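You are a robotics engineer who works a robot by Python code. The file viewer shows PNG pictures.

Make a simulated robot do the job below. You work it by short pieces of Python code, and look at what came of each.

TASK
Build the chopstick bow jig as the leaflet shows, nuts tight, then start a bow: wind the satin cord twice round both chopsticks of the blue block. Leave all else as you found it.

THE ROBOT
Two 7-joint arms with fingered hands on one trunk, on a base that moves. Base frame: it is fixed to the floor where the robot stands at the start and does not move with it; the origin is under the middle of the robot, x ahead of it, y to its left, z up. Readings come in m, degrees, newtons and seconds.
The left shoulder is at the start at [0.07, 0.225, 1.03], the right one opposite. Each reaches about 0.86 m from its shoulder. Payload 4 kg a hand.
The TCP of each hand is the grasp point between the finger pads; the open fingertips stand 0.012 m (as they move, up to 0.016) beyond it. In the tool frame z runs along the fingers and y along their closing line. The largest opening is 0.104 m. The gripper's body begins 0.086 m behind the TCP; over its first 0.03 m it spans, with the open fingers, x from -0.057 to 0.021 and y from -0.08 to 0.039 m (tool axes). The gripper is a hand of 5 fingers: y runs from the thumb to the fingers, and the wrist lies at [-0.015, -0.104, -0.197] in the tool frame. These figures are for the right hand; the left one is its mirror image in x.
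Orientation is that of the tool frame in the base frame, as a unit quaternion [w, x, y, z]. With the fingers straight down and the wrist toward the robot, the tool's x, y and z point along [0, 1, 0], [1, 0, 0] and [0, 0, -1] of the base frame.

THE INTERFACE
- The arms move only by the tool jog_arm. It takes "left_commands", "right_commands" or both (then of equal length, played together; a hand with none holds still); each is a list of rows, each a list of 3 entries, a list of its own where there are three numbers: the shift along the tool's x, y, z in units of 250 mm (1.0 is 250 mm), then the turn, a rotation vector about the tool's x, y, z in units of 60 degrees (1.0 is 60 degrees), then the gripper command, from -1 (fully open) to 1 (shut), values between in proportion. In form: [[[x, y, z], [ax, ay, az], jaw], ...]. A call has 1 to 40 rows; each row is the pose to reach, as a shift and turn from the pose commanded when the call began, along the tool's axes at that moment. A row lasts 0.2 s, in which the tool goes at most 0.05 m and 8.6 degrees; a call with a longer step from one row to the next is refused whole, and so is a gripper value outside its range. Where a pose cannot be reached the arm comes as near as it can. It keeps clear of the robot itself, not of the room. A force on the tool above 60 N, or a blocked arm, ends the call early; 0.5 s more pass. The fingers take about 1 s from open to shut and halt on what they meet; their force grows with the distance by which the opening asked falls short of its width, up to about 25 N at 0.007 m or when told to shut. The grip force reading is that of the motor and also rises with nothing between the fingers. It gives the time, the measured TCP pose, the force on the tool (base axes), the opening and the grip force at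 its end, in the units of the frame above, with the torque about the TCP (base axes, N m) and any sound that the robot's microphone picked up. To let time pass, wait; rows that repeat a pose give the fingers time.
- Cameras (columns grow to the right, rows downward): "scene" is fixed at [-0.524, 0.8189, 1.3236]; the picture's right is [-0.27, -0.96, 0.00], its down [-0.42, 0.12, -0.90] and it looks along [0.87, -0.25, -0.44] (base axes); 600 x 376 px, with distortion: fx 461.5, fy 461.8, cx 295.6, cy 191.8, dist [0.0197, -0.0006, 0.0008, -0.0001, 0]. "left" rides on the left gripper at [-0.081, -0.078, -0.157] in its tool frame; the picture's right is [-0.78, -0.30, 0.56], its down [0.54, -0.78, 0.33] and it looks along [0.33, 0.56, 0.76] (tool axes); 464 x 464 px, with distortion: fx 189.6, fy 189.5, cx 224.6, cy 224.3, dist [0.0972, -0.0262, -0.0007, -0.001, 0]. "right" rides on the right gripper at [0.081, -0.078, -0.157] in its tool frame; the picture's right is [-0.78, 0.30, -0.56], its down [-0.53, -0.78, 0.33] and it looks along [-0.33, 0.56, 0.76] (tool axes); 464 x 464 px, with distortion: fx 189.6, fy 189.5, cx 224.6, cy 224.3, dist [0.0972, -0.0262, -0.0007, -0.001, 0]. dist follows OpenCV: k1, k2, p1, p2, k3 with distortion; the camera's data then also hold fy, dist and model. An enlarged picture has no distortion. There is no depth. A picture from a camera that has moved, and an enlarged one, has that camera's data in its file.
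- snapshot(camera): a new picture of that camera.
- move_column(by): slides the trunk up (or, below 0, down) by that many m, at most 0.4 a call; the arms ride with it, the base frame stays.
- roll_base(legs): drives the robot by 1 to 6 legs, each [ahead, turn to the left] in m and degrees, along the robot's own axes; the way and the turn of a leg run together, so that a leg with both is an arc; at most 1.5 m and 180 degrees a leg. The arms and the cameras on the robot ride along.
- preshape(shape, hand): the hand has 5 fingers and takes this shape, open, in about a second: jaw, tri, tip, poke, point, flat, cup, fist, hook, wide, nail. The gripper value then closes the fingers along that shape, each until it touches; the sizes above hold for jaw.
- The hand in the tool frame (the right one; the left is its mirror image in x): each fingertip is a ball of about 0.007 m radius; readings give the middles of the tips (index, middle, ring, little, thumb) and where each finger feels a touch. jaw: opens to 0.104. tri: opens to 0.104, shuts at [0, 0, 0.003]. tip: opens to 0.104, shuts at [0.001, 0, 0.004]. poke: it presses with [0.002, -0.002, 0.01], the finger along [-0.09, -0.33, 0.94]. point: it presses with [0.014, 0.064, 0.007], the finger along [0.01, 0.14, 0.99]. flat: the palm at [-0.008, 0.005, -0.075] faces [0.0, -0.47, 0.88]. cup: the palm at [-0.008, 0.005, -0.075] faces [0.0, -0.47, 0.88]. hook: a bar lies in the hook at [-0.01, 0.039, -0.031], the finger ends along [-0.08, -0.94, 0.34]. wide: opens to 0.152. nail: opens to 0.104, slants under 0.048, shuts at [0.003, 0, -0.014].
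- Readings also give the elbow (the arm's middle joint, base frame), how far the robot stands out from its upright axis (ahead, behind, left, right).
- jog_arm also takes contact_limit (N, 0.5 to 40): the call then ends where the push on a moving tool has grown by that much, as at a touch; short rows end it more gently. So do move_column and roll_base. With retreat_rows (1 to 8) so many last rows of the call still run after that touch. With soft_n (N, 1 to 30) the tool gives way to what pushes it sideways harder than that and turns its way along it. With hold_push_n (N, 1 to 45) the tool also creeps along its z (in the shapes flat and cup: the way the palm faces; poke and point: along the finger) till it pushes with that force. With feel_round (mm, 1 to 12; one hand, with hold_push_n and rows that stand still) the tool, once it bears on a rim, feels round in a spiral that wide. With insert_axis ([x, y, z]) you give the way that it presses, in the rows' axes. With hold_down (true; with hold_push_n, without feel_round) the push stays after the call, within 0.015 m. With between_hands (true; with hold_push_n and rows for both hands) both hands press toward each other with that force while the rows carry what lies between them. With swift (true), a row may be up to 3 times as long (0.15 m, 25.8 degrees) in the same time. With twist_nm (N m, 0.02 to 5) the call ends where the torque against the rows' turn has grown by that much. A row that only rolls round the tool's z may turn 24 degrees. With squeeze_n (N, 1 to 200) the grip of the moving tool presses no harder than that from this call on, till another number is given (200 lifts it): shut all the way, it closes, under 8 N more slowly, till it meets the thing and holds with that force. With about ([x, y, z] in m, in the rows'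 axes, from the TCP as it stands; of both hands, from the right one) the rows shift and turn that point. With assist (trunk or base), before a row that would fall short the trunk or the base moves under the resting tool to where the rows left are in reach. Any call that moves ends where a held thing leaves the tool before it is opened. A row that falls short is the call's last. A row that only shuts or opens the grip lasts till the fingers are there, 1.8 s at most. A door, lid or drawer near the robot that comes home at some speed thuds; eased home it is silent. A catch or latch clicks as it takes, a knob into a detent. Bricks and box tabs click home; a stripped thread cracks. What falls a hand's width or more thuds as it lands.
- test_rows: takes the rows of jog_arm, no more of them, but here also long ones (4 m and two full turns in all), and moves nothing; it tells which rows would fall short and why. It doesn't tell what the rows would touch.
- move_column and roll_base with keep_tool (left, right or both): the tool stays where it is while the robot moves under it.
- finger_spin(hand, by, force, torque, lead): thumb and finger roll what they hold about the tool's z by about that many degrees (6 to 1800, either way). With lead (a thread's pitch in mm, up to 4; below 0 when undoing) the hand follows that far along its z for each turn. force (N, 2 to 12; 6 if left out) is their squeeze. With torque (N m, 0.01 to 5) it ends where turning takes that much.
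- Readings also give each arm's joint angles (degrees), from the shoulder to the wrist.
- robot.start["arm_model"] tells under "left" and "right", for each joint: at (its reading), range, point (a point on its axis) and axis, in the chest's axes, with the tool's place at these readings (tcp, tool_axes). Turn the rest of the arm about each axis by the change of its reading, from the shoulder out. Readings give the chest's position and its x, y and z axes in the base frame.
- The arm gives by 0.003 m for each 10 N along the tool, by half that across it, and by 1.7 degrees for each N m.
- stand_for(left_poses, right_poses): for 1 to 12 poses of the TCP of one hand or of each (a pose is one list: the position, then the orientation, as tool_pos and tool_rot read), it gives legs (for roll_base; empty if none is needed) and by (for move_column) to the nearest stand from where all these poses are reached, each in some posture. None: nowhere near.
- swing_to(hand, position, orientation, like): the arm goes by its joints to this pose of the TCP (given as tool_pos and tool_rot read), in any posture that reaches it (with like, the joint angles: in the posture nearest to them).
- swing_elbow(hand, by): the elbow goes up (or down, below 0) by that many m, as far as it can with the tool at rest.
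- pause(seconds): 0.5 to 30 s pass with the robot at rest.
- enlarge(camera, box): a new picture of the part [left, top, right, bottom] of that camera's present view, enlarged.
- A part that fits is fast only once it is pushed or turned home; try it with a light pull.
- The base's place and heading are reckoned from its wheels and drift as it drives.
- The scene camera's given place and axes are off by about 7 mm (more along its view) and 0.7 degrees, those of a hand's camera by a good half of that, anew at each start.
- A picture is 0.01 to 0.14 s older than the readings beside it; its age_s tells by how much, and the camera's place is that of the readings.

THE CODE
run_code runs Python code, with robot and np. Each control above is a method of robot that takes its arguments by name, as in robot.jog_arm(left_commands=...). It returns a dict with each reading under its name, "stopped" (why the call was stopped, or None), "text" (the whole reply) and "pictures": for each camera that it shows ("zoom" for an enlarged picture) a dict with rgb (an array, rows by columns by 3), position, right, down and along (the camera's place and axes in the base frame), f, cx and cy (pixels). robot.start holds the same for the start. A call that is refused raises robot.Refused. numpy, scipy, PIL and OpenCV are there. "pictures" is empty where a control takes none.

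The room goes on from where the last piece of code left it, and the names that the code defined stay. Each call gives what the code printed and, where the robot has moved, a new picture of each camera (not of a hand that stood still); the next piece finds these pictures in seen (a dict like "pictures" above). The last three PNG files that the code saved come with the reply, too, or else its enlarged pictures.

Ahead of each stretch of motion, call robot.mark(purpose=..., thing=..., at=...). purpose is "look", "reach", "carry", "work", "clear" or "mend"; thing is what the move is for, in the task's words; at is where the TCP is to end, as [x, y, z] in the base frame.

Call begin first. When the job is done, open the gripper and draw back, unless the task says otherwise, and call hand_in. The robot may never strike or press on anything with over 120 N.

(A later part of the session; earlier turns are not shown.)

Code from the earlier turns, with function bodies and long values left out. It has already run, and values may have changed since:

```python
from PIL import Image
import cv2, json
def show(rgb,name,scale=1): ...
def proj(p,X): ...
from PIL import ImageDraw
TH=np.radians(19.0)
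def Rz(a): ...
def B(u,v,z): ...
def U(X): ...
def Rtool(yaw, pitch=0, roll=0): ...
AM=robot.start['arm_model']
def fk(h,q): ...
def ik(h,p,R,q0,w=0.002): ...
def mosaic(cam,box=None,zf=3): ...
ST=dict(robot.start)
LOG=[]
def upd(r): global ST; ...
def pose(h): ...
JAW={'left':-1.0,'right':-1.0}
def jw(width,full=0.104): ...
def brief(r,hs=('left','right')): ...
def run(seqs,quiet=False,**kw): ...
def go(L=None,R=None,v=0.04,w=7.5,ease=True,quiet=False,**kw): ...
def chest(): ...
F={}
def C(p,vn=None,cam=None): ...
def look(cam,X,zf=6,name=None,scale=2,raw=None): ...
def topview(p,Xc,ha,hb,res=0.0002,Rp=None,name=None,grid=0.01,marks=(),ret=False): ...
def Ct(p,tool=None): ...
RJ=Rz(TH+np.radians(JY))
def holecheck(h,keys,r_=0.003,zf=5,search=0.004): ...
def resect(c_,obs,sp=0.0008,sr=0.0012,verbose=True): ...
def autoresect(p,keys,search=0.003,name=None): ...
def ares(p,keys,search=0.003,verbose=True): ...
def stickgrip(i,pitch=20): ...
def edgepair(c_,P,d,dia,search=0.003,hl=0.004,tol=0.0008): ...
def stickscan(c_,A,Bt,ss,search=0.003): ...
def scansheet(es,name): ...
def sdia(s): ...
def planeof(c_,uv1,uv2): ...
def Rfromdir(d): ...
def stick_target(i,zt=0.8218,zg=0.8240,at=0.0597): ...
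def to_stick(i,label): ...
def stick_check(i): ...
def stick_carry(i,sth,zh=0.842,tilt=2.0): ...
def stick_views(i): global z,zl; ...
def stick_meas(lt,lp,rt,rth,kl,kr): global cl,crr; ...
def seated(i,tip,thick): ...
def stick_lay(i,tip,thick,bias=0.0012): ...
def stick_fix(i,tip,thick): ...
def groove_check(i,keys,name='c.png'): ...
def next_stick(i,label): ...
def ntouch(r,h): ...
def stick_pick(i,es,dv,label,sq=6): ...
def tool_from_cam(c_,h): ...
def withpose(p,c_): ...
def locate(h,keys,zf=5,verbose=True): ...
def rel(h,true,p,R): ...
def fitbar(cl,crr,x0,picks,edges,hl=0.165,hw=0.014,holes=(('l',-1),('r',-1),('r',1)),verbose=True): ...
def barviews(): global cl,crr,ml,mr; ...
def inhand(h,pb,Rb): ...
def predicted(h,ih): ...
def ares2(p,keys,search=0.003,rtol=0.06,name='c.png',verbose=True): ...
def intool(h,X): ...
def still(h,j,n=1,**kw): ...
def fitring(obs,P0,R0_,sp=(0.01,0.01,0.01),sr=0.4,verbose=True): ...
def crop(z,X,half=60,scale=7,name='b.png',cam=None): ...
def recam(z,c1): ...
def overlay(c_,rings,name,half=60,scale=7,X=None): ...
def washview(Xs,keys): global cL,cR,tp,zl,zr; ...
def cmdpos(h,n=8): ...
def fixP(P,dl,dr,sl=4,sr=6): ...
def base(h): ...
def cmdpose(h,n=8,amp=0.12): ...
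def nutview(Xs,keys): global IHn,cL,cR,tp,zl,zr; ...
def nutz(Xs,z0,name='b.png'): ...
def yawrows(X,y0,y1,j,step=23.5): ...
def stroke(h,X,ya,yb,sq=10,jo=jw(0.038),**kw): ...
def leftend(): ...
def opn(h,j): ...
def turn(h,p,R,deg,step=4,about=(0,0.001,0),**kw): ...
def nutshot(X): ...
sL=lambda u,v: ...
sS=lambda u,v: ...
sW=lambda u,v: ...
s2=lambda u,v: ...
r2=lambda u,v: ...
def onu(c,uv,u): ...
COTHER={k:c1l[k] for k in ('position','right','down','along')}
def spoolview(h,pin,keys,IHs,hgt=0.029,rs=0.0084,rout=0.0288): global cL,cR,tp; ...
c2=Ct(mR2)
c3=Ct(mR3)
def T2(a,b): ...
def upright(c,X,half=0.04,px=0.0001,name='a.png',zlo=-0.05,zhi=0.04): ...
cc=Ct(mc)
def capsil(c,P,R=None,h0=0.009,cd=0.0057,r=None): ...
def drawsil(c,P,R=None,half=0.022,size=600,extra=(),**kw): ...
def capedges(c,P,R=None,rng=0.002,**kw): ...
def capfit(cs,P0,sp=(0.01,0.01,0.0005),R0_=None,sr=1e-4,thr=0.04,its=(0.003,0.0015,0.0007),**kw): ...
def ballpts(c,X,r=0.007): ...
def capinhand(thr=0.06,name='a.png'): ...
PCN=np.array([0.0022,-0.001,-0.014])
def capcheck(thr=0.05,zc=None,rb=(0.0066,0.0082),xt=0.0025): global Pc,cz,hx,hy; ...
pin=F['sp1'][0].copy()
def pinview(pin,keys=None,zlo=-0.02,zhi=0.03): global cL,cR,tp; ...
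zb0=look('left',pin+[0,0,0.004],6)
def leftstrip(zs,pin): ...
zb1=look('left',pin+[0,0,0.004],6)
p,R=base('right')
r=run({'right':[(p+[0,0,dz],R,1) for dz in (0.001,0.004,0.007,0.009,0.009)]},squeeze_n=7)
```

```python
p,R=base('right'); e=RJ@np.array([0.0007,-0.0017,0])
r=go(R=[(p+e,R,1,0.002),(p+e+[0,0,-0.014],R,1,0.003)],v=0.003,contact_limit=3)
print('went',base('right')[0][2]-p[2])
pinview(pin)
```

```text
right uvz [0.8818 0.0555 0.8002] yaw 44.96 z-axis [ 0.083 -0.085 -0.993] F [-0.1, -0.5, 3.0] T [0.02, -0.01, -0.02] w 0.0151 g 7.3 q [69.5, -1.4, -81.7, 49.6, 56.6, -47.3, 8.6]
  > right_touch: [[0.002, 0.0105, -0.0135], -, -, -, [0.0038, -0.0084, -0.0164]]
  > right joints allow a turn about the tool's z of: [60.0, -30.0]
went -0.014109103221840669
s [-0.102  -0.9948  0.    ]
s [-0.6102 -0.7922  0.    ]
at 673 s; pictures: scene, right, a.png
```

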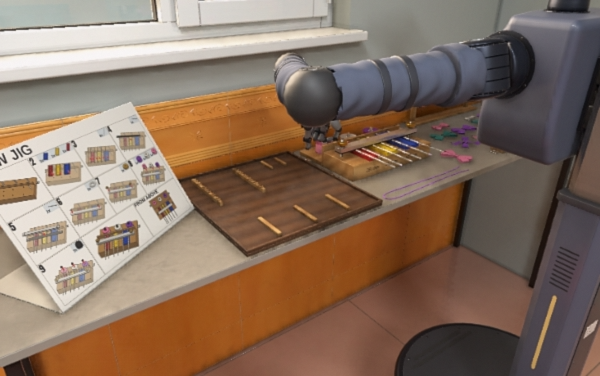

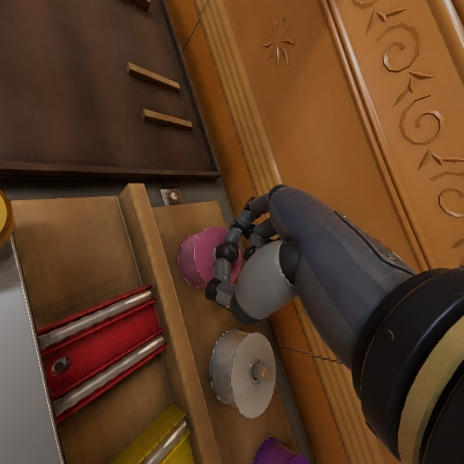

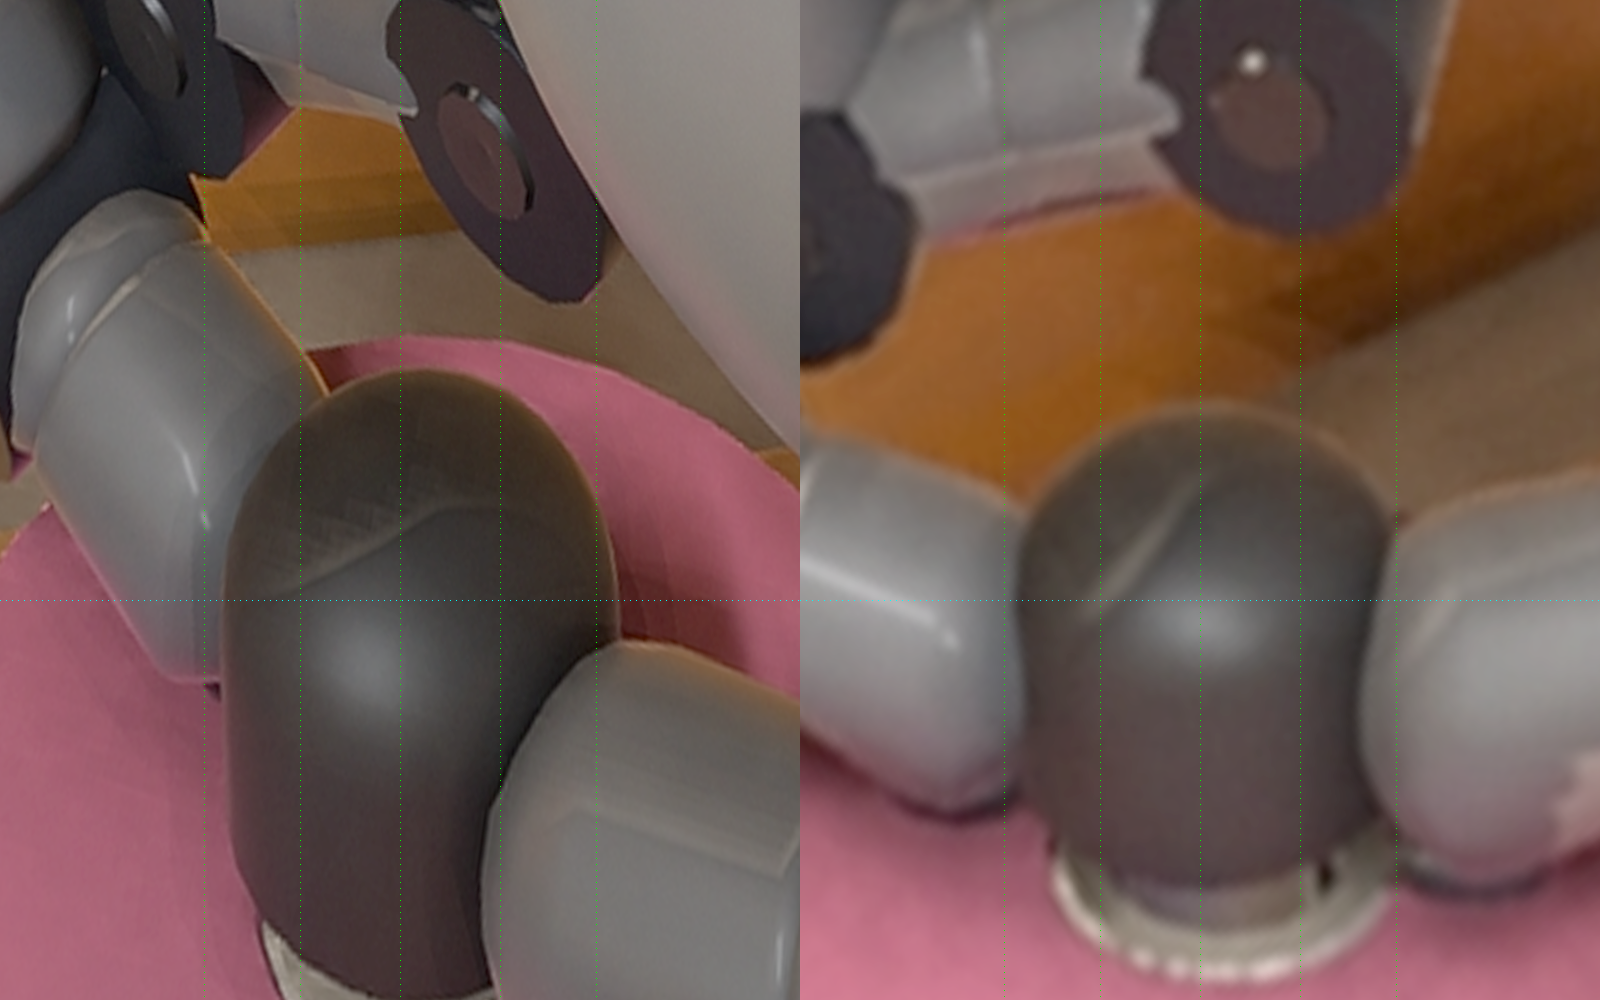

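```python
p,R=base('right'); pseat=p.copy(); jo=jw(0.027)
r=run({'right':[(p+[0,0,0.001],R,jo),(p+[0,0,0.002],R,jo),(p+[0,0,0.008],R,jo),(p+[0,0,0.016],R,jo),(p+[0,0,0.022],R,jo),(p+[0,0,0.023],R,1),(p+[0,0,0.023],R,1),(p+[0,0,0.023],R,1)]},squeeze_n=25)
print(ST['right_fingertips'])
zb0=look('left',pin+[0,0,0.004],6)
pinview(pin)
```

```text
right uvz [0.8813 0.0542 0.8211] yaw 44.95 z-axis [ 0.082 -0.087 -0.993] F [0.2, 0.4, -0.1] T [-0.04, 0.03, -0.01] w 0.0074 g 0.0 q [71.1, -0.2, -80.7, 52.6, 56.9, -50.0, 9.5]
  > left_mean force: [-0.06, -0.03, 0.19]
  > right_mean force: [0.19, 0.07, 0.19]
  > right joints allow a turn about the tool's z of: [70.0, -30.0]
[[0.004, 0.0081, -0.0142], [-0.008, -0.0022, -0.0475], [-0.0251, -0.0066, -0.0549], [-0.0355, -0.0077, -0.0621], [0.0017, -0.0119, -0.0144]]
s [-0.1036 -0.9946  0.    ]
s [-0.6102 -0.7922  0.    ]
at 675 s; pictures: scene, right, a.png
```

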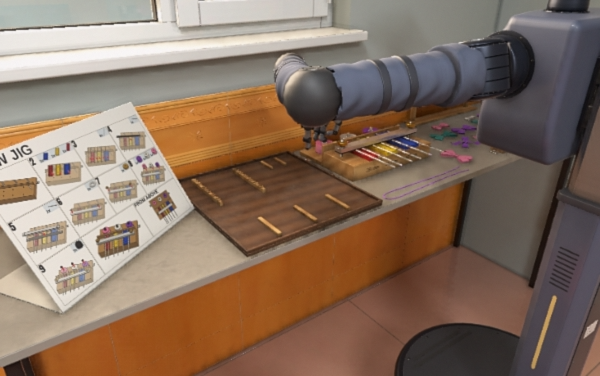

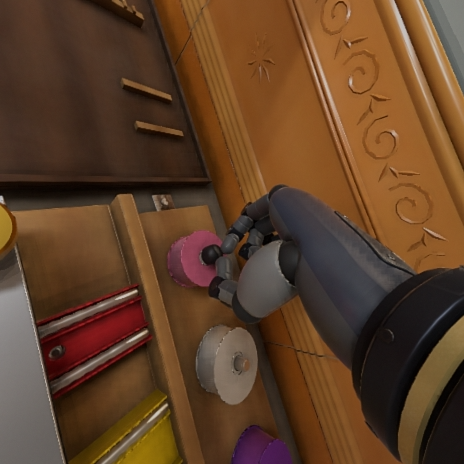

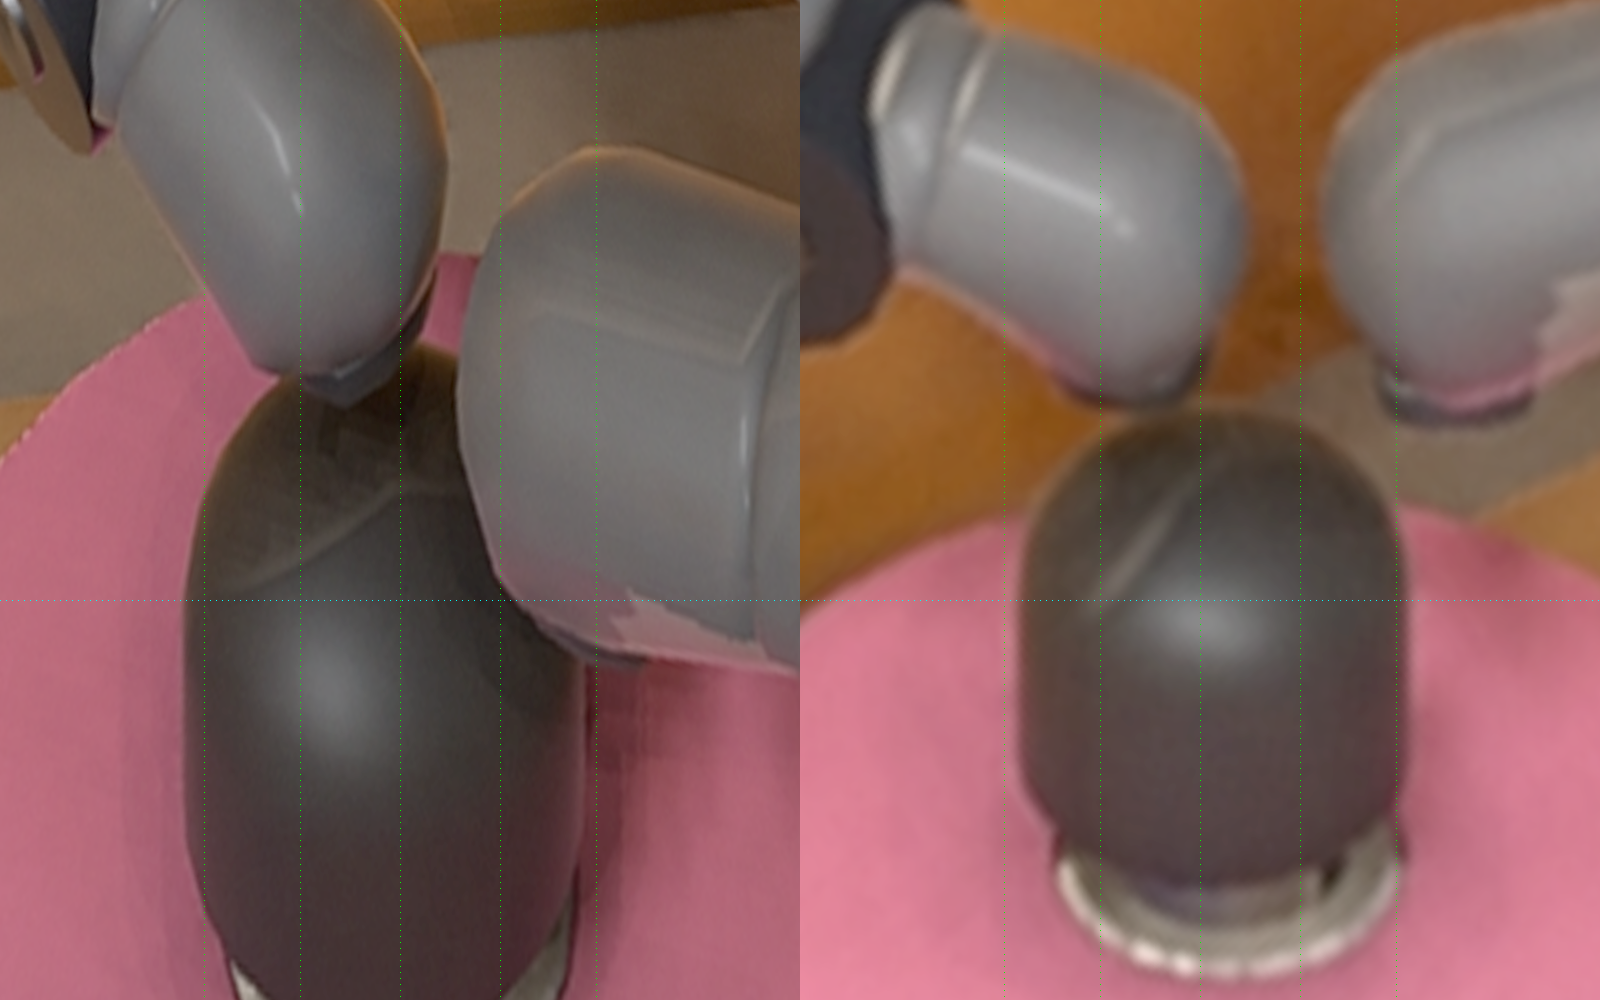

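```python
p,R=base('right'); hy=R[:,1].copy(); hy[2]=0; hy/=np.linalg.norm(hy); p2=p+0.003*hy
r=run({'right':[(p2+[0,0,-0.001],R,1)]+[(p2+[0,0,-0.001-0.002*k],R,1) for k in range(1,11)]},contact_limit=16)
print('went',base('right')[0][2]-p[2]); print(ST['right_fingertips'])
zb1=look('left',pin+[0,0,0.004],6); leftstrip([zb0,zb1],pin)
```

```text
right uvz [0.8863 0.0574 0.8155] yaw 45.08 z-axis [ 0.086 -0.082 -0.993] F [0.8, 0.1, 2.2] T [0.04, 0.02, -0.02] w 0.0 g 24.7 q [70.8, -1.7, -80.5, 49.8, 57.3, -48.8, 8.0]
  > right joints allow a turn about the tool's z of: [60.0, -30.0]
  > heard: snap
  > stopped in row 10 (right hand): the force on the tool changed by as much as was asked; the commanded pose now lies on the row's line, as far along as the tool got
STOPPED stopped in row 10 (right hand): the force on the tool changed by as much as was asked; the commanded pose now lies on the row's line, as far along as the tool got
went -0.0073337479135074934
[[0.0051, 0.0034, -0.0135], [-0.008, -0.0021, -0.0591], [-0.0256, -0.0044, -0.0661], [-0.0373, -0.0056, -0.0701], [0.0016, -0.006, -0.0153]]
at 677 s; pictures: scene, right, a.png
```

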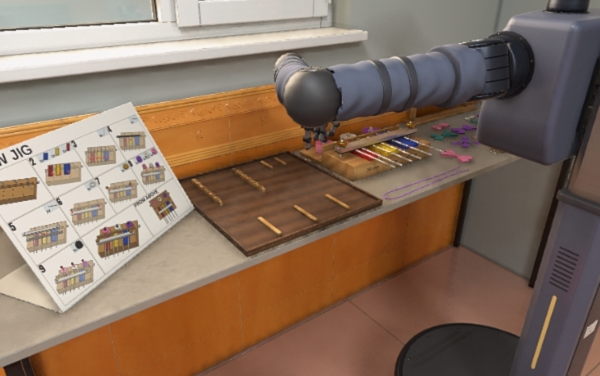

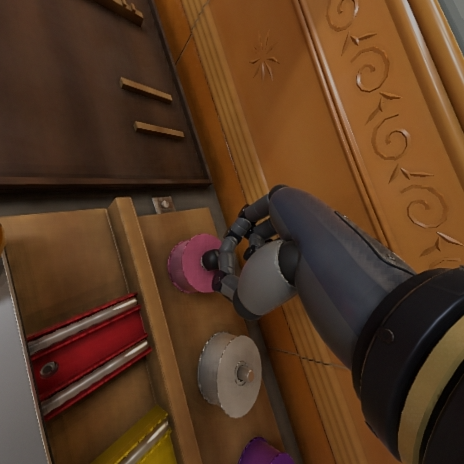

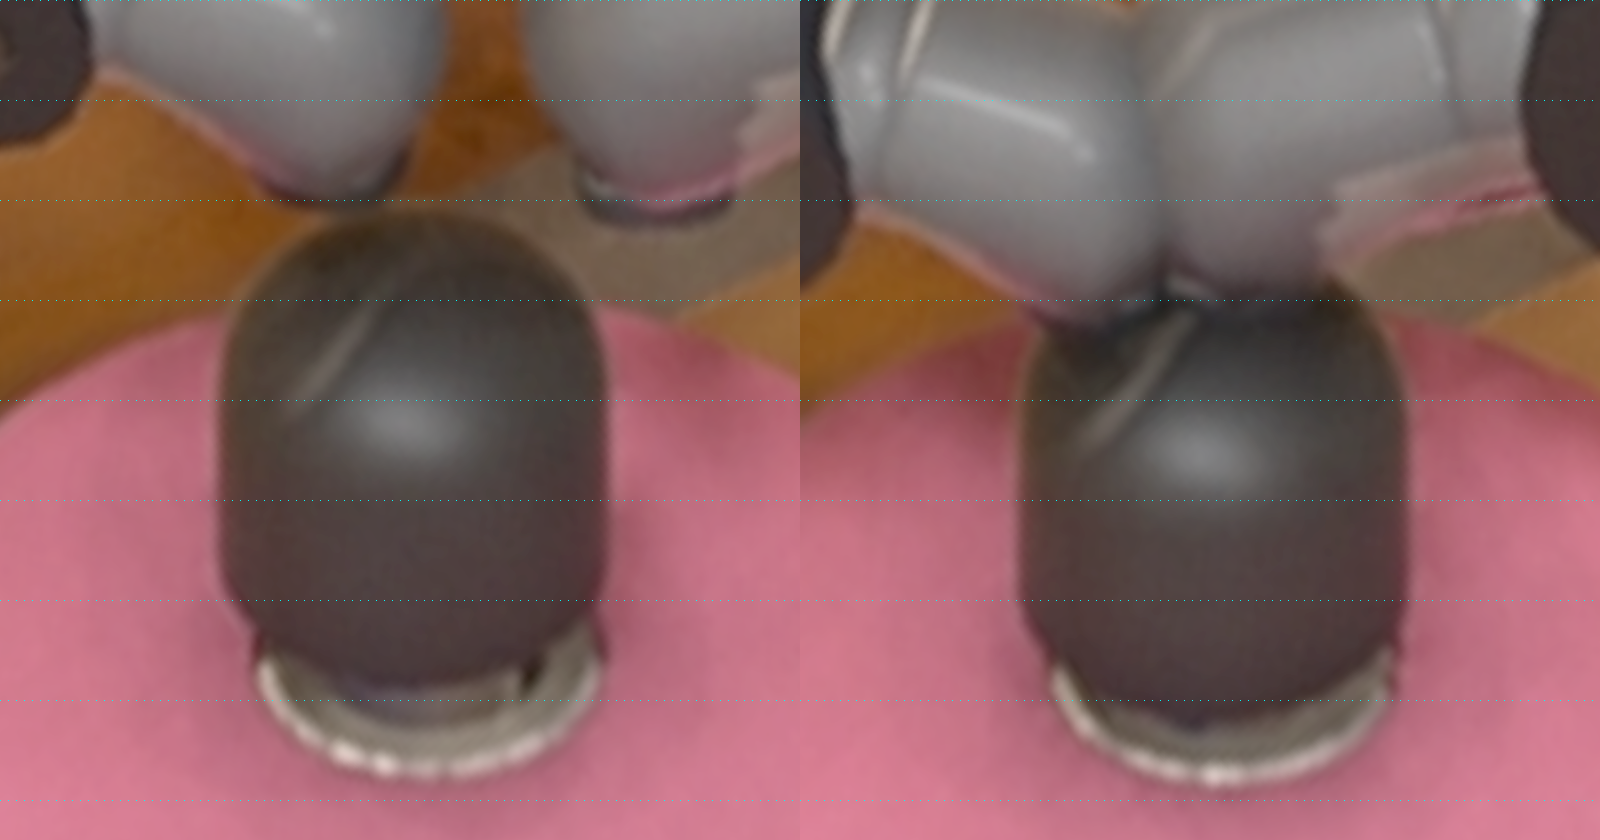

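```python
def pullcheck(pg,R,sq=9,lim=2.5):
    p,_=base('right'); jo=jw(0.028); up=np.r_[pg[:2],p[2]+0.003]
    run({'right':[(up,R,jo),(up,R,jo),(up,R,jo),((up+pg)/2,R,jo),(pg+[0,0,0.002],R,jo),(pg,R,jo),(pg,R,1),(pg,R,1),(pg,R,1),(pg,R,1)]},squeeze_n=sq)
    z0=look('left',pin+[0,0,0.004],6); p,_=base('right')
    r=run({'right':[(p+[0,0,0.001*k],R,1) for k in range(1,6)]},contact_limit=lim)
    print('went',base('right')[0][2]-p[2]); z1=look('left',pin+[0,0,0.004],6); leftstrip([z0,z1],pin)
pullcheck(pseat+[0,0,0.0017],base('right')[1])
```

```text
right uvz [0.8838 0.0555 0.8   ] yaw 45.08 z-axis [ 0.086 -0.082 -0.993] F [0.5, 1.9, 0.4] T [-0.03, 0.0, -0.06] w 0.0134 g 9.2 q [69.2, -1.3, -80.8, 49.6, 56.3, -47.5, 8.1]
  > left_mean force: [-0.08, 0.05, -0.18]
  > right_mean force: [0.77, 1.56, 0.1]
  > right_touch: [[0.0034, 0.0085, -0.0138], -, -, -, [0.0025, -0.0103, -0.0168]]
  > right joints allow a turn about the tool's z of: [60.0, -30.0]
right uvz [0.8837 0.0554 0.8004] yaw 45.08 z-axis [ 0.086 -0.082 -0.993] F [1.2, 2.5, 0.6] T [0.05, -0.02, 0.0] w 0.0126 g 9.0 q [69.2, -1.2, -80.7, 49.9, 56.2, -47.6, 8.2]
  > right_touch: [[0.0032, 0.0093, -0.0135], -, -, -, [0.0024, -0.01, -0.0166]]
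  > right joints allow a turn about the tool's z of: [60.0, -30.0]
  > stopped in row 4 (right hand): the force on the tool changed by as much as was asked; the commanded pose now lies on the row's line, as far along as the tool got
STOPPED stopped in row 4 (right hand): the force on the tool changed by as much as was asked; the commanded pose now lies on the row's line, as far along as the tool got
went 4.306705456769144e-05
at 682 s; pictures: scene, right, a.png
```

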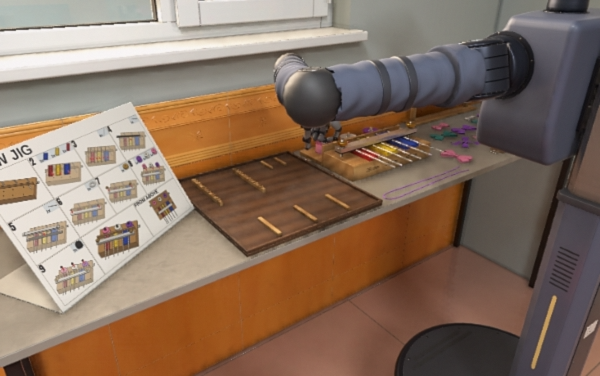

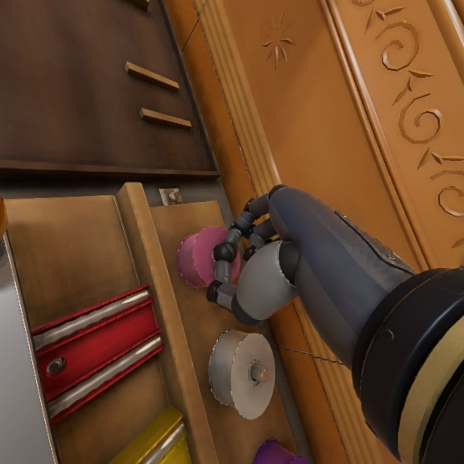

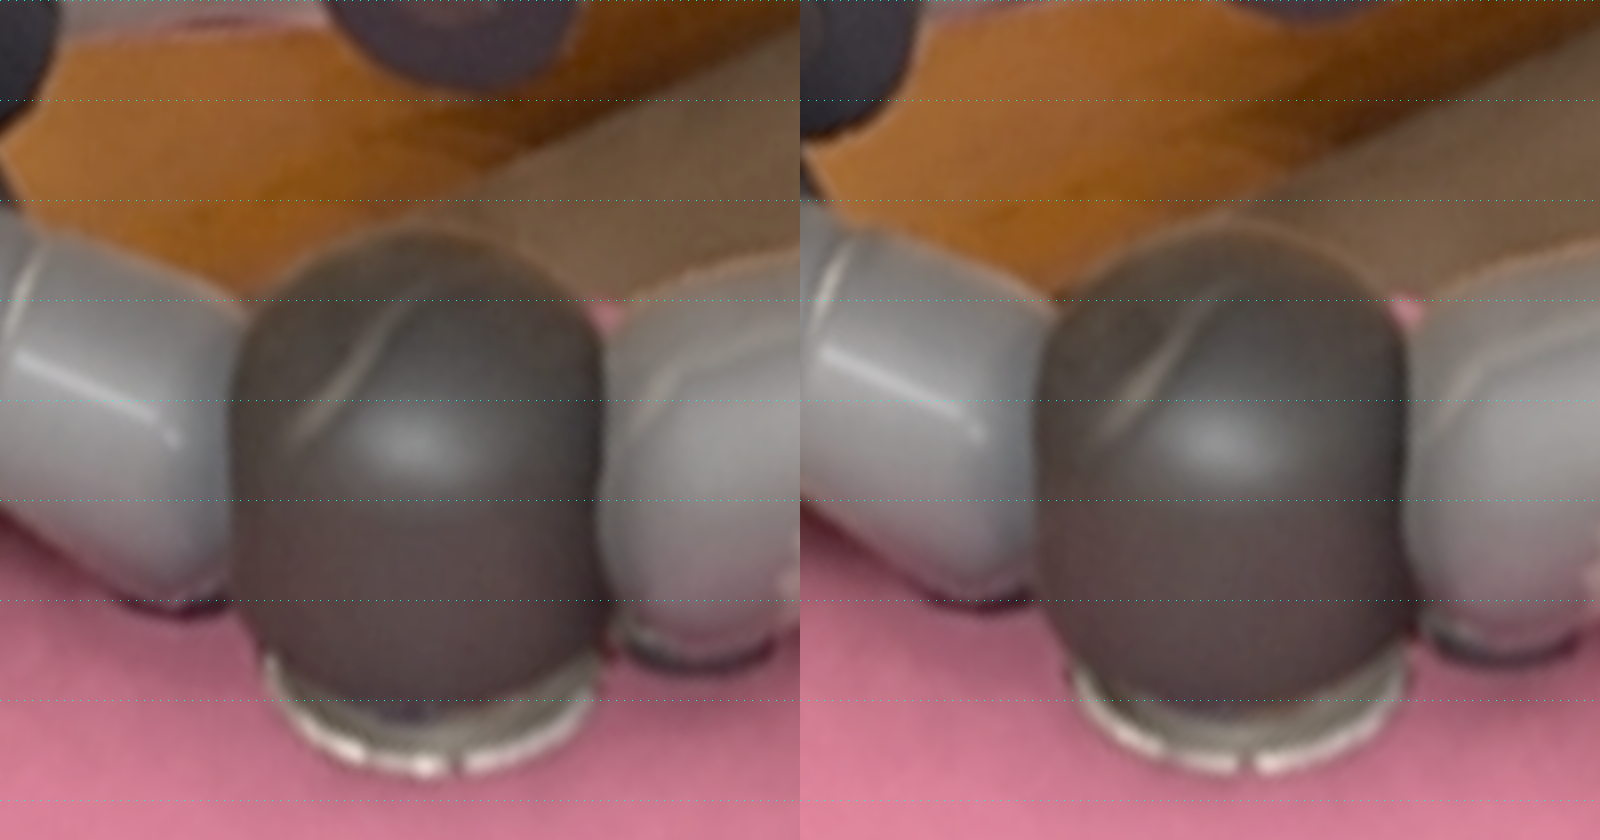

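```python
print([(l['time_s'],[x for x in l['text'].split('\n') if 'heard' in x]) for l in LOG if 'heard' in l.get('text','')])
p,R=base('right'); print(U(p),JAW)
raw=robot.snapshot(camera='left')['pictures']['left']; raw['cam']='left'; u_,v_=proj(C(raw),p+R@[0,-0.03,-0.09])[0]; print(u_,v_)
mh=mosaic('left',[max(u_-90,0),max(v_-90,0),min(u_+90,464),min(v_+90,464)],4); ch=recam(mh,COTHER)
Rp=np.stack([-R[:,2],R[:,1],np.cross(-R[:,2],R[:,1])],1)
topview(ch,p+R@[0.005,-0.03,-0.09],0.12,0.12,res=0.00025,Rp=Rp,name='a.png',grid=0.01)
print(R.T@(np.array(ch['position'])-p))
def cornerview(c_,name):
    u_,v_=proj(c_,B(0.90,-0.90,0.80))[0]; print(name,u_,v_,c_['rgb'].shape)
    x0=int(max(u_-160,0)); y0=int(max(v_-200,0)); im=c_['rgb'][y0:y0+400,x0:x0+320]; return (255*(im/255.)**0.7).astype(np.uint8),x0,y0
ims=[]
for nm in ('cc','clow','c2','c3'):
    im,x0,y0=cornerview(globals()[nm],nm); pad=np.zeros((400,320,3),np.uint8); pad[:im.shape[0],:im.shape[1]]=im; ims.append(pad); print(x0,y0)
show(np.hstack(ims),'b.png',1.4)
```

```text
[(677.4, ['heard: snap'])]
[0.8835 0.0543 0.8002] {'left': -2.220446049250313e-16, 'right': 1}
173.10820661813347 145.43194360680533
[ 0.3706 -0.0598 -0.3278]
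cc 767.3523204301471 943.441017051188 (1193, 1192, 3)
607 743
clow 809.5168604131825 1010.0818079710368 (1193, 1192, 3)
649 810
c2 787.8236645495713 334.97238828181025 (1177, 1020, 3)
627 134
c3 770.0534738133049 103.6550592994214 (1177, 1020, 3)
610 0
at 682 s; pictures: a.png, b.png
```

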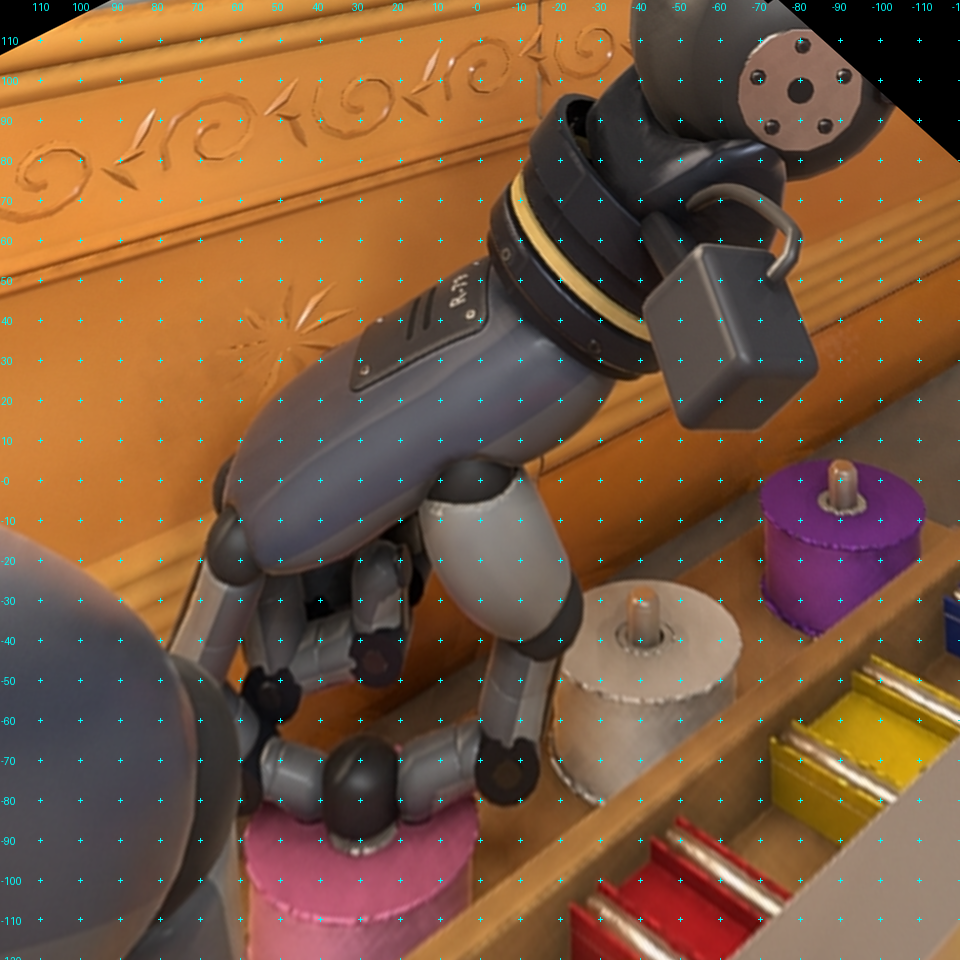

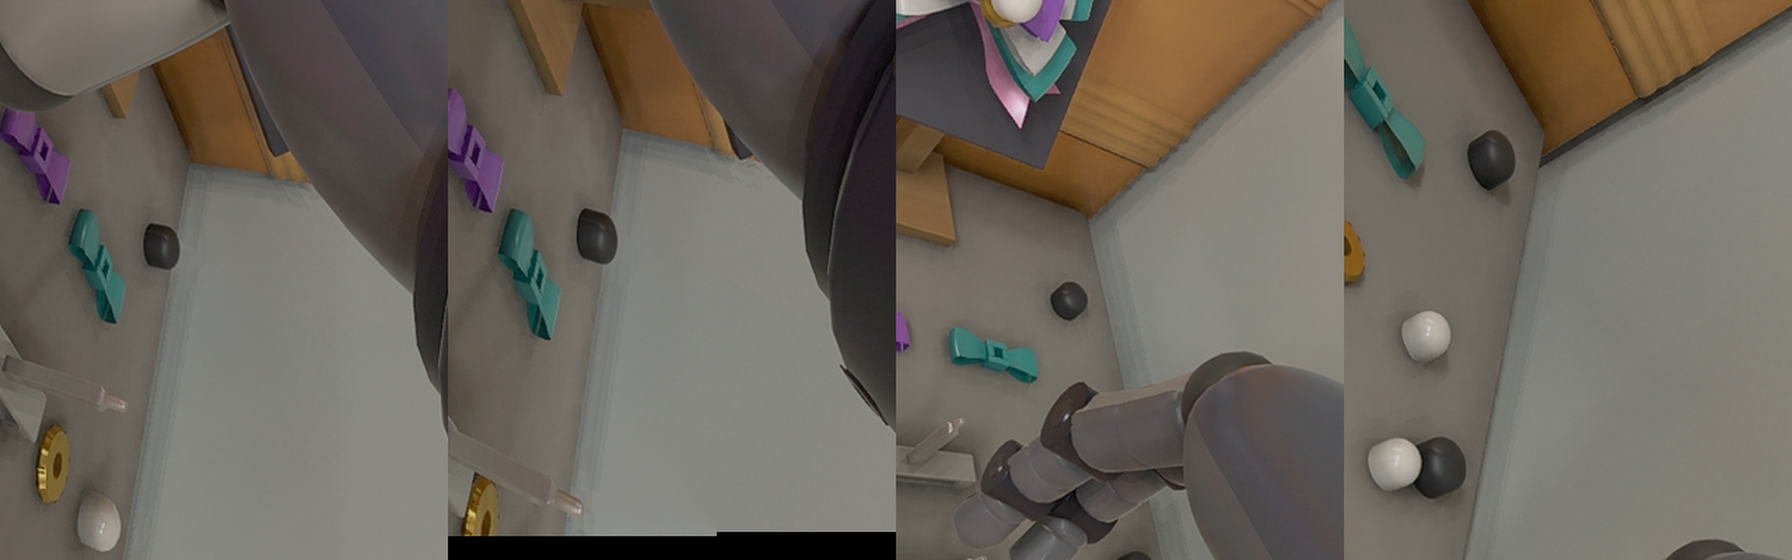

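```python
ims=[]
for nm in ('cc','c2','c3'):
    c_=globals()[nm]
    vs=np.arange(-0.78,-1.02,-0.0005); zs=np.arange(1.0,0.74,-0.0005)
    Gd=np.array([B(0.972,v,z) for z in zs for v in vs]); uv=proj(c_,Gd).reshape(len(zs),len(vs),2).astype(np.float32)
    im=cv2.remap(c_['rgb'],uv[...,0],uv[...,1],cv2.INTER_CUBIC); im=Image.fromarray((255*(im/255.)**0.7).astype(np.uint8)); d=ImageDraw.Draw(im)
    for v in np.arange(-0.80,-1.01,-0.02):
        x=(-0.78-v)/0.0005; d.text((x-10,2),'%d'%round(-v*1000),fill=(0,255,255))
        for z in np.arange(0.76,1.0,0.02): y=(1.0-z)/0.0005; d.ellipse([x-1,y-1,x+1,y+1],fill=(0,255,255))
    for z in np.arange(0.76,1.0,0.02): d.text((2,(1.0-z)/0.0005-5),'%d'%round(z*1000),fill=(0,255,255))
    ims.append(np.asarray(im))
show(np.hstack(ims),'a.png',1.2)
for k in ('cap2','cap3'):
    P_,_=capfit([c2,c3]+([cc] if k=='cap2' else []),np.r_[F[k][0][:2],0.761],sp=(0.01,0.01,0.003),its=(0.004,0.002,0.001),thr=0.05); print(k,U(P_))
print({k:[j['range'] for j in AM[k]['joints']] if 'joints' in AM[k] else AM[k].keys() for k in AM})
print(ST['left_joint angles'],U(np.array(ST['left_elbow'])),U(np.array(ST['right_elbow'])), np.degrees(TH))
```

```text
capfit n [72, 72, 72] rms mm 0.67 tilt [0. 0.]
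cap2 [ 0.9056 -0.8908  0.7616]
capfit n [72, 61] rms mm 0.48 tilt [0. 0.]
cap3 [ 0.7432 -0.9019  0.7611]
{'left': dict_keys(['at', 'range', 'point', 'axis', 'slides', 'tcp', 'tool_axes']), 'right': dict_keys(['at', 'range', 'point', 'axis', 'slides', 'tcp', 'tool_axes'])}
[73.7, 82.9, -78.9, 114.2, 106.6, -54.4, -35.7] [0.347  0.5115 1.1368] [ 0.5921 -0.2375  1.0382] 19.0
at 682 s; pictures: a.png
```

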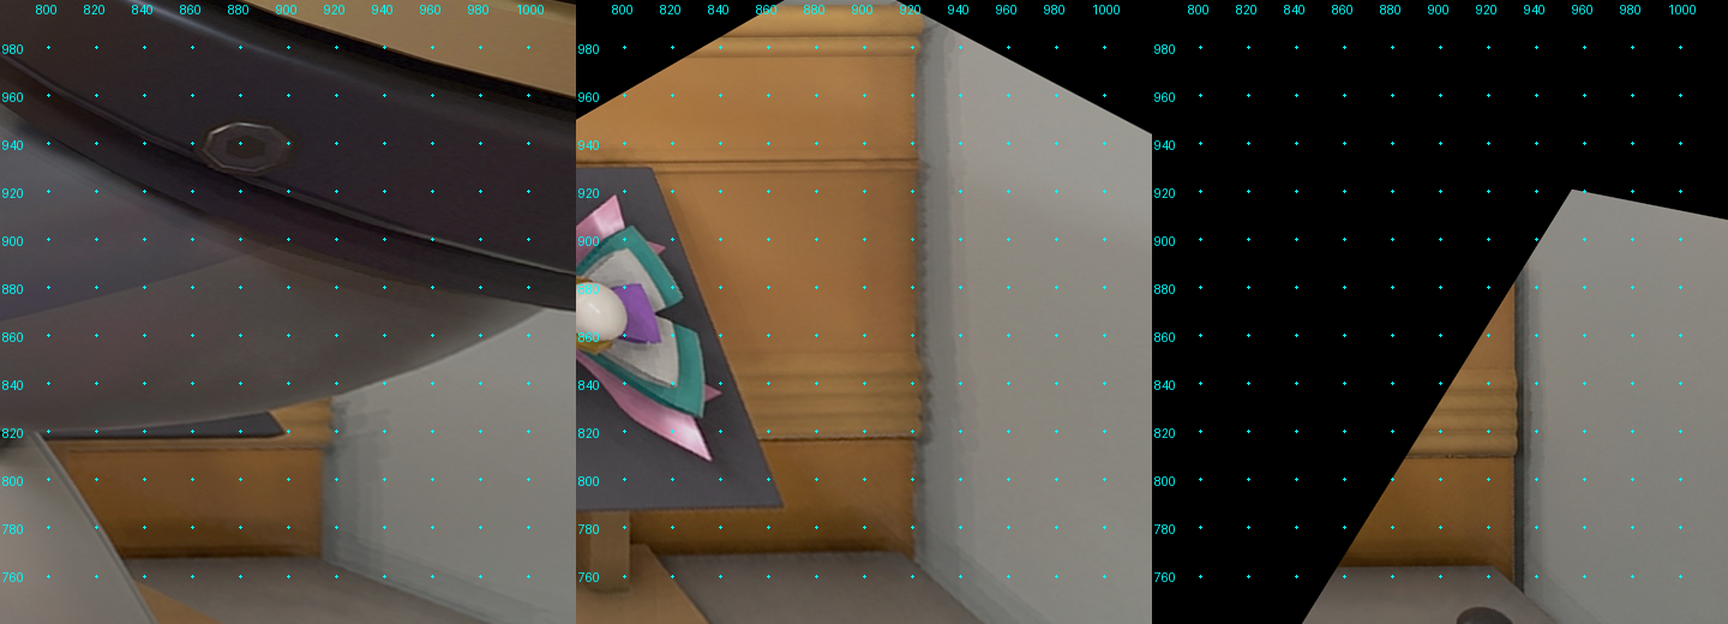

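```python
c0,Rc0=chest(); print(U(c0))
def trystand(bu,bv,hd,poses,dz=0,h='right',q0=None):
    c=B(bu,bv,c0[2]+dz); Rch=Rz(TH+np.radians(hd)); q=np.array(ST[h+'_joint angles']) if q0 is None else q0
    for nm,p,R in poses:
        qq,err=ik(h,Rch.T@(p-c),Rch.T@R,q); pts=fk(h,qq)[2]@Rch.T+c
        print(nm,'err %.4f'%err,np.round(qq),'elbow',np.round(U(pts[3]),2),'reach %.3f'%np.linalg.norm(pts[5]-pts[1]))
def nailpose(X,R,hh=0.0078): return X+[0,0,hh]-R@PCN
PS=[]
for nm,X,R in [('cap2',B(0.9056,-0.891,0.76),Rtool(-8,0,-16)),('cap3',B(0.743,-0.902,0.76),Rtool(10,0,-17)),('sp2',B(0.8816,-0.045,0.807),Rtool(50,0,-17)),('sp2up',B(0.8816,-0.045,0.82),Rtool(50,0,-5)),('sp3',B(0.884,-0.15,0.807),Rtool(45,0,-17))]:
    PS.append((nm,nailpose(X,R),R))
for st in [(0.25,-0.28,10),(0.27,-0.28,10),(0.27,-0.27,5),(0.26,-0.30,14)]:
    print(st); trystand(*st,PS,q0=np.array([65,40,-80,60,70,-40,-10.]))
print(AM['right']['range'])
```

```text
[ 0.2149 -0.0381  1.1514]
(0.25, -0.28, 10)
cap2 err 0.0000 [ 35.  59. -28.  45.  53. -41.  -7.] elbow [ 0.52 -0.74  1.01] reach 0.607
cap3 err 0.0000 [ 37.  94. -83.  78. 113.  -7. -35.] elbow [ 0.41 -0.82  1.16] reach 0.522
sp2 err 0.0000 [ 68.  -8. -81.  49.  38. -54.  21.] elbow [ 0.64 -0.37  1.03] reach 0.600
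sp2up err 0.0000 [ 70.  -5. -80.  48.  53. -50.  16.] elbow [ 0.65 -0.39  1.04] reach 0.602
sp3 err 0.0000 [ 64.  11. -77.  72.  32. -62.  26.] elbow [ 0.66 -0.48  1.01] reach 0.541
(0.27, -0.28, 10)
cap2 err 0.0000 [ 29.  63. -30.  52.  55. -40.  -1.] elbow [ 0.52 -0.76  1.02] reach 0.592
cap3 err 0.0000 [ 48.  97. -95.  81. 113.  -5. -35.] elbow [ 0.42 -0.82  1.16] reach 0.512
sp2 err 0.0000 [ 67.  -6. -82.  55.  35. -57.  25.] elbow [ 0.67 -0.38  1.03] reach 0.586
sp2up err 0.0000 [ 69.  -3. -80.  55.  50. -53.  21.] elbow [ 0.68 -0.4   1.04] reach 0.587
sp3 err 0.0000 [ 63.  12. -78.  77.  30. -65.  30.] elbow [ 0.67 -0.49  1.01] reach 0.525
(0.27, -0.27, 5)
cap2 err 0.0000 [ 40.  55. -33.  45.  52. -42.  -8.] elbow [ 0.52 -0.74  1.01] reach 0.607
cap3 err 0.0000 [ 15.  91. -55.  78. 102. -10. -28.] elbow [ 0.4  -0.82  1.14] reach 0.523
sp2 err 0.0000 [ 68. -12. -83.  50.  37. -54.  21.] elbow [ 0.65 -0.37  1.03] reach 0.598
sp2up err 0.0000 [ 70.  -9. -82.  48.  53. -51.  16.] elbow [ 0.66 -0.39  1.04] reach 0.600
sp3 err 0.0000 [ 64.   7. -79.  73.  32. -62.  27.] elbow [ 0.66 -0.48  1.01] reach 0.539
(0.26, -0.3, 14)
cap2 err 0.0000 [ 22.  69. -31.  57.  56. -37.   7.] elbow [ 0.52 -0.78  1.04] reach 0.582
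cap3 err 0.0000 [  7. 101. -68.  85.  95.   6.  -6.] elbow [ 0.46 -0.82  1.2 ] reach 0.501
sp2 err 0.0000 [ 68.  -4. -81.  53.  35. -57.  25.] elbow [ 0.67 -0.38  1.03] reach 0.591
sp2up err 0.0000 [ 69.  -1. -79.  53.  49. -53.  21.] elbow [ 0.68 -0.4   1.04] reach 0.591
sp3 err 0.0000 [ 63.  14. -77.  76.  30. -65.  31.] elbow [ 0.68 -0.49  1.01] reach 0.528
[[-66.0, 170.0], [-23.0, 147.0], [-147.0, 147.0], [2.0, 144.0], [-164.0, 164.0], [-115.0, 115.0], [-172.0, 172.0]]
at 682 s; pictures: none, as the robot has not moved
```

```python
def simlegs(legs,start,pts,n=4):
    x,y,hd=start; rel={k:Rz(-np.radians(hd))[:2,:2]@(np.array(p[:2])-[x,y]) for k,p in pts.items()}
    for d,t in legs:
        for i in range(n):
            m=np.radians(hd+t/n/2); x+=d/n*np.cos(m); y+=d/n*np.sin(m); hd+=t/n
            if i%2==1: print('%.3f %.3f %.0f'%(x,y,hd),{k:tuple(np.round(Rz(np.radians(hd))[:2,:2]@v+[x,y],2)) for k,v in rel.items()})
legs=[[-0.08,35],[-0.17,0],[0,-63],[0.20,0],[0.092,36]]
p,R=base('right'); Rr=Rtool(30,0,-12)
robot.mark(purpose='clear',thing='first black cap',at=B(0.79,-0.01,0.895).tolist())
opn('right',jw(0.03))
r=go(R=[(p+[0,0,0.035],R,jw(0.03),0.018),(B(0.85,0.04,0.875),Rtool(40,0,-9),jw(0.03)),(B(0.79,-0.01,0.895),Rr,jw(0.03))],v=0.035)
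np.set_printoptions(legacy='1.25') if np.__version__>='2' else None
simlegs(legs,(0.213,-0.038,0),{'R':U(pose('right')[0]),'Re':U(ST['right_elbow']),'L':U(pose('left')[0]),'Le':U(ST['left_elbow'])})
z=look('left',pin,4,name='a.png',scale=1.5)
```

```text
right uvz [ 0.7881 -0.0084  0.8939] yaw 30.28 z-axis [ 0.107 -0.178 -0.978] F [0.1, 0.5, -0.7] T [0.01, -0.01, 0.0] w 0.03 g 0.0 q [74.9, 15.6, -82.1, 94.3, 41.2, -76.7, 45.3]
  > right joints allow a turn about the tool's z of: [110.0, -120.0]
0.174 -0.044 18 {'R': (0.71, 0.16), 'Re': (0.63, -0.21), 'L': (0.51, 0.38), 'Le': (0.14, 0.52)}
0.138 -0.062 35 {'R': (0.59, 0.29), 'Re': (0.62, -0.08), 'L': (0.33, 0.45), 'Le': (-0.07, 0.46)}
0.068 -0.110 35 {'R': (0.52, 0.24), 'Re': (0.55, -0.13), 'L': (0.26, 0.4), 'Le': (-0.14, 0.42)}
-0.001 -0.159 35 {'R': (0.45, 0.19), 'Re': (0.48, -0.18), 'L': (0.19, 0.35), 'Le': (-0.21, 0.37)}
-0.001 -0.159 4 {'R': (0.57, -0.09), 'Re': (0.4, -0.43), 'L': (0.43, 0.17), 'Le': (0.1, 0.4)}
-0.001 -0.159 -28 {'R': (0.52, -0.4), 'Re': (0.2, -0.6), 'L': (0.54, -0.1), 'Le': (0.37, 0.26)}
0.087 -0.206 -28 {'R': (0.61, -0.45), 'Re': (0.29, -0.65), 'L': (0.63, -0.15), 'Le': (0.46, 0.22)}
0.175 -0.253 -28 {'R': (0.7, -0.5), 'Re': (0.37, -0.7), 'L': (0.71, -0.19), 'Le': (0.55, 0.17)}
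0.219 -0.268 -10 {'R': (0.79, -0.34), 'Re': (0.54, -0.63), 'L': (0.71, -0.04), 'Le': (0.45, 0.25)}
0.264 -0.269 8 {'R': (0.83, -0.16), 'Re': (0.69, -0.51), 'L': (0.67, 0.1), 'Le': (0.32, 0.29)}
at 685 s; pictures: scene, right, a.png
```

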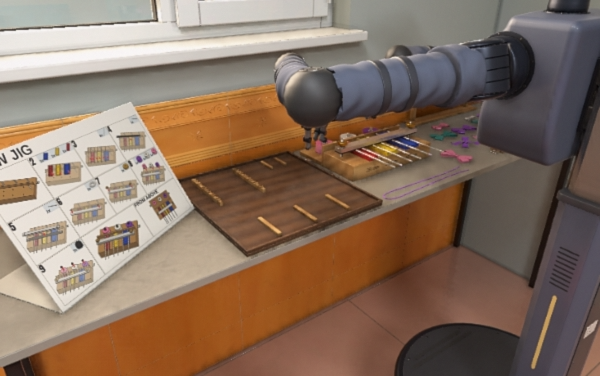

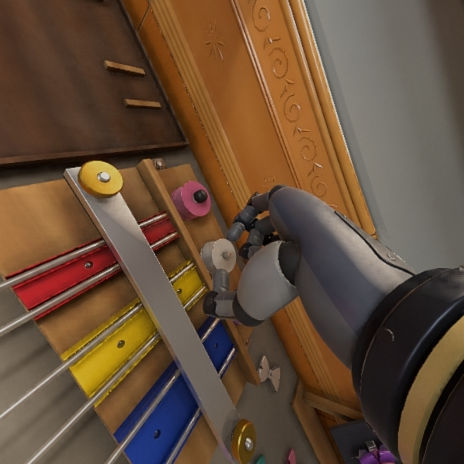

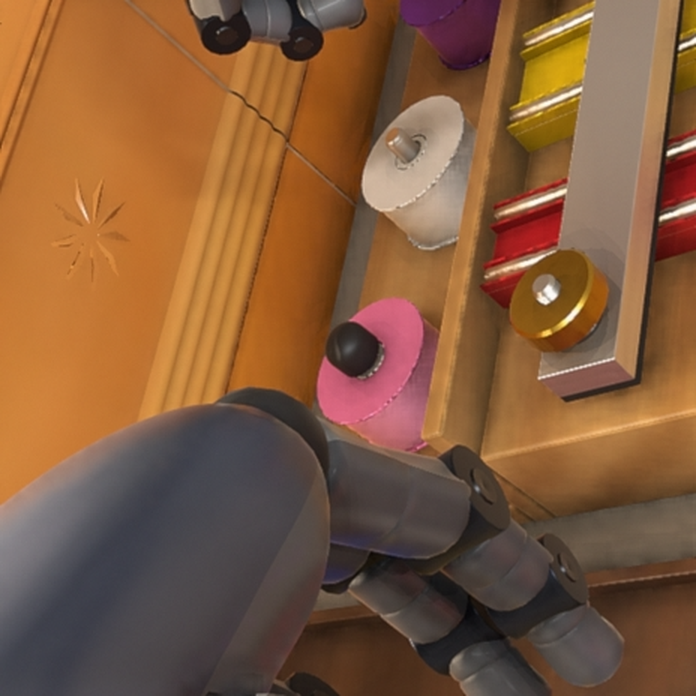

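```python
robot.mark(purpose='reach',thing='second black cap, by the side wall',at=B(0.83,-0.16,0.895).tolist())
r=upd(robot.roll_base(legs=legs)); brief(r); print(ST['robot x, y, heading'],U(chest()[0]))
```

```text
left uvz [0.6562 0.1249 0.9208] yaw -49.57 z-axis [ 0.004  0.001 -1.   ] F [-0.2, -0.2, 0.1] T [0.0, -0.01, 0.01] w 0.0518 g 0.0 q [73.6, 82.9, -78.6, 114.3, 106.5, -54.5, -35.5]
right uvz [ 0.8328 -0.1248  0.8939] yaw 40.71 z-axis [ 0.139 -0.157 -0.978] F [0.4, -0.2, -0.3] T [0.03, -0.02, -0.01] w 0.03 g 0.1 q [74.8, 15.7, -81.9, 94.4, 41.1, -76.9, 45.1]
[0.3387, -0.156, 28.8] [ 0.2712 -0.2565  1.1524]
at 694 s; pictures: scene, right, left
```

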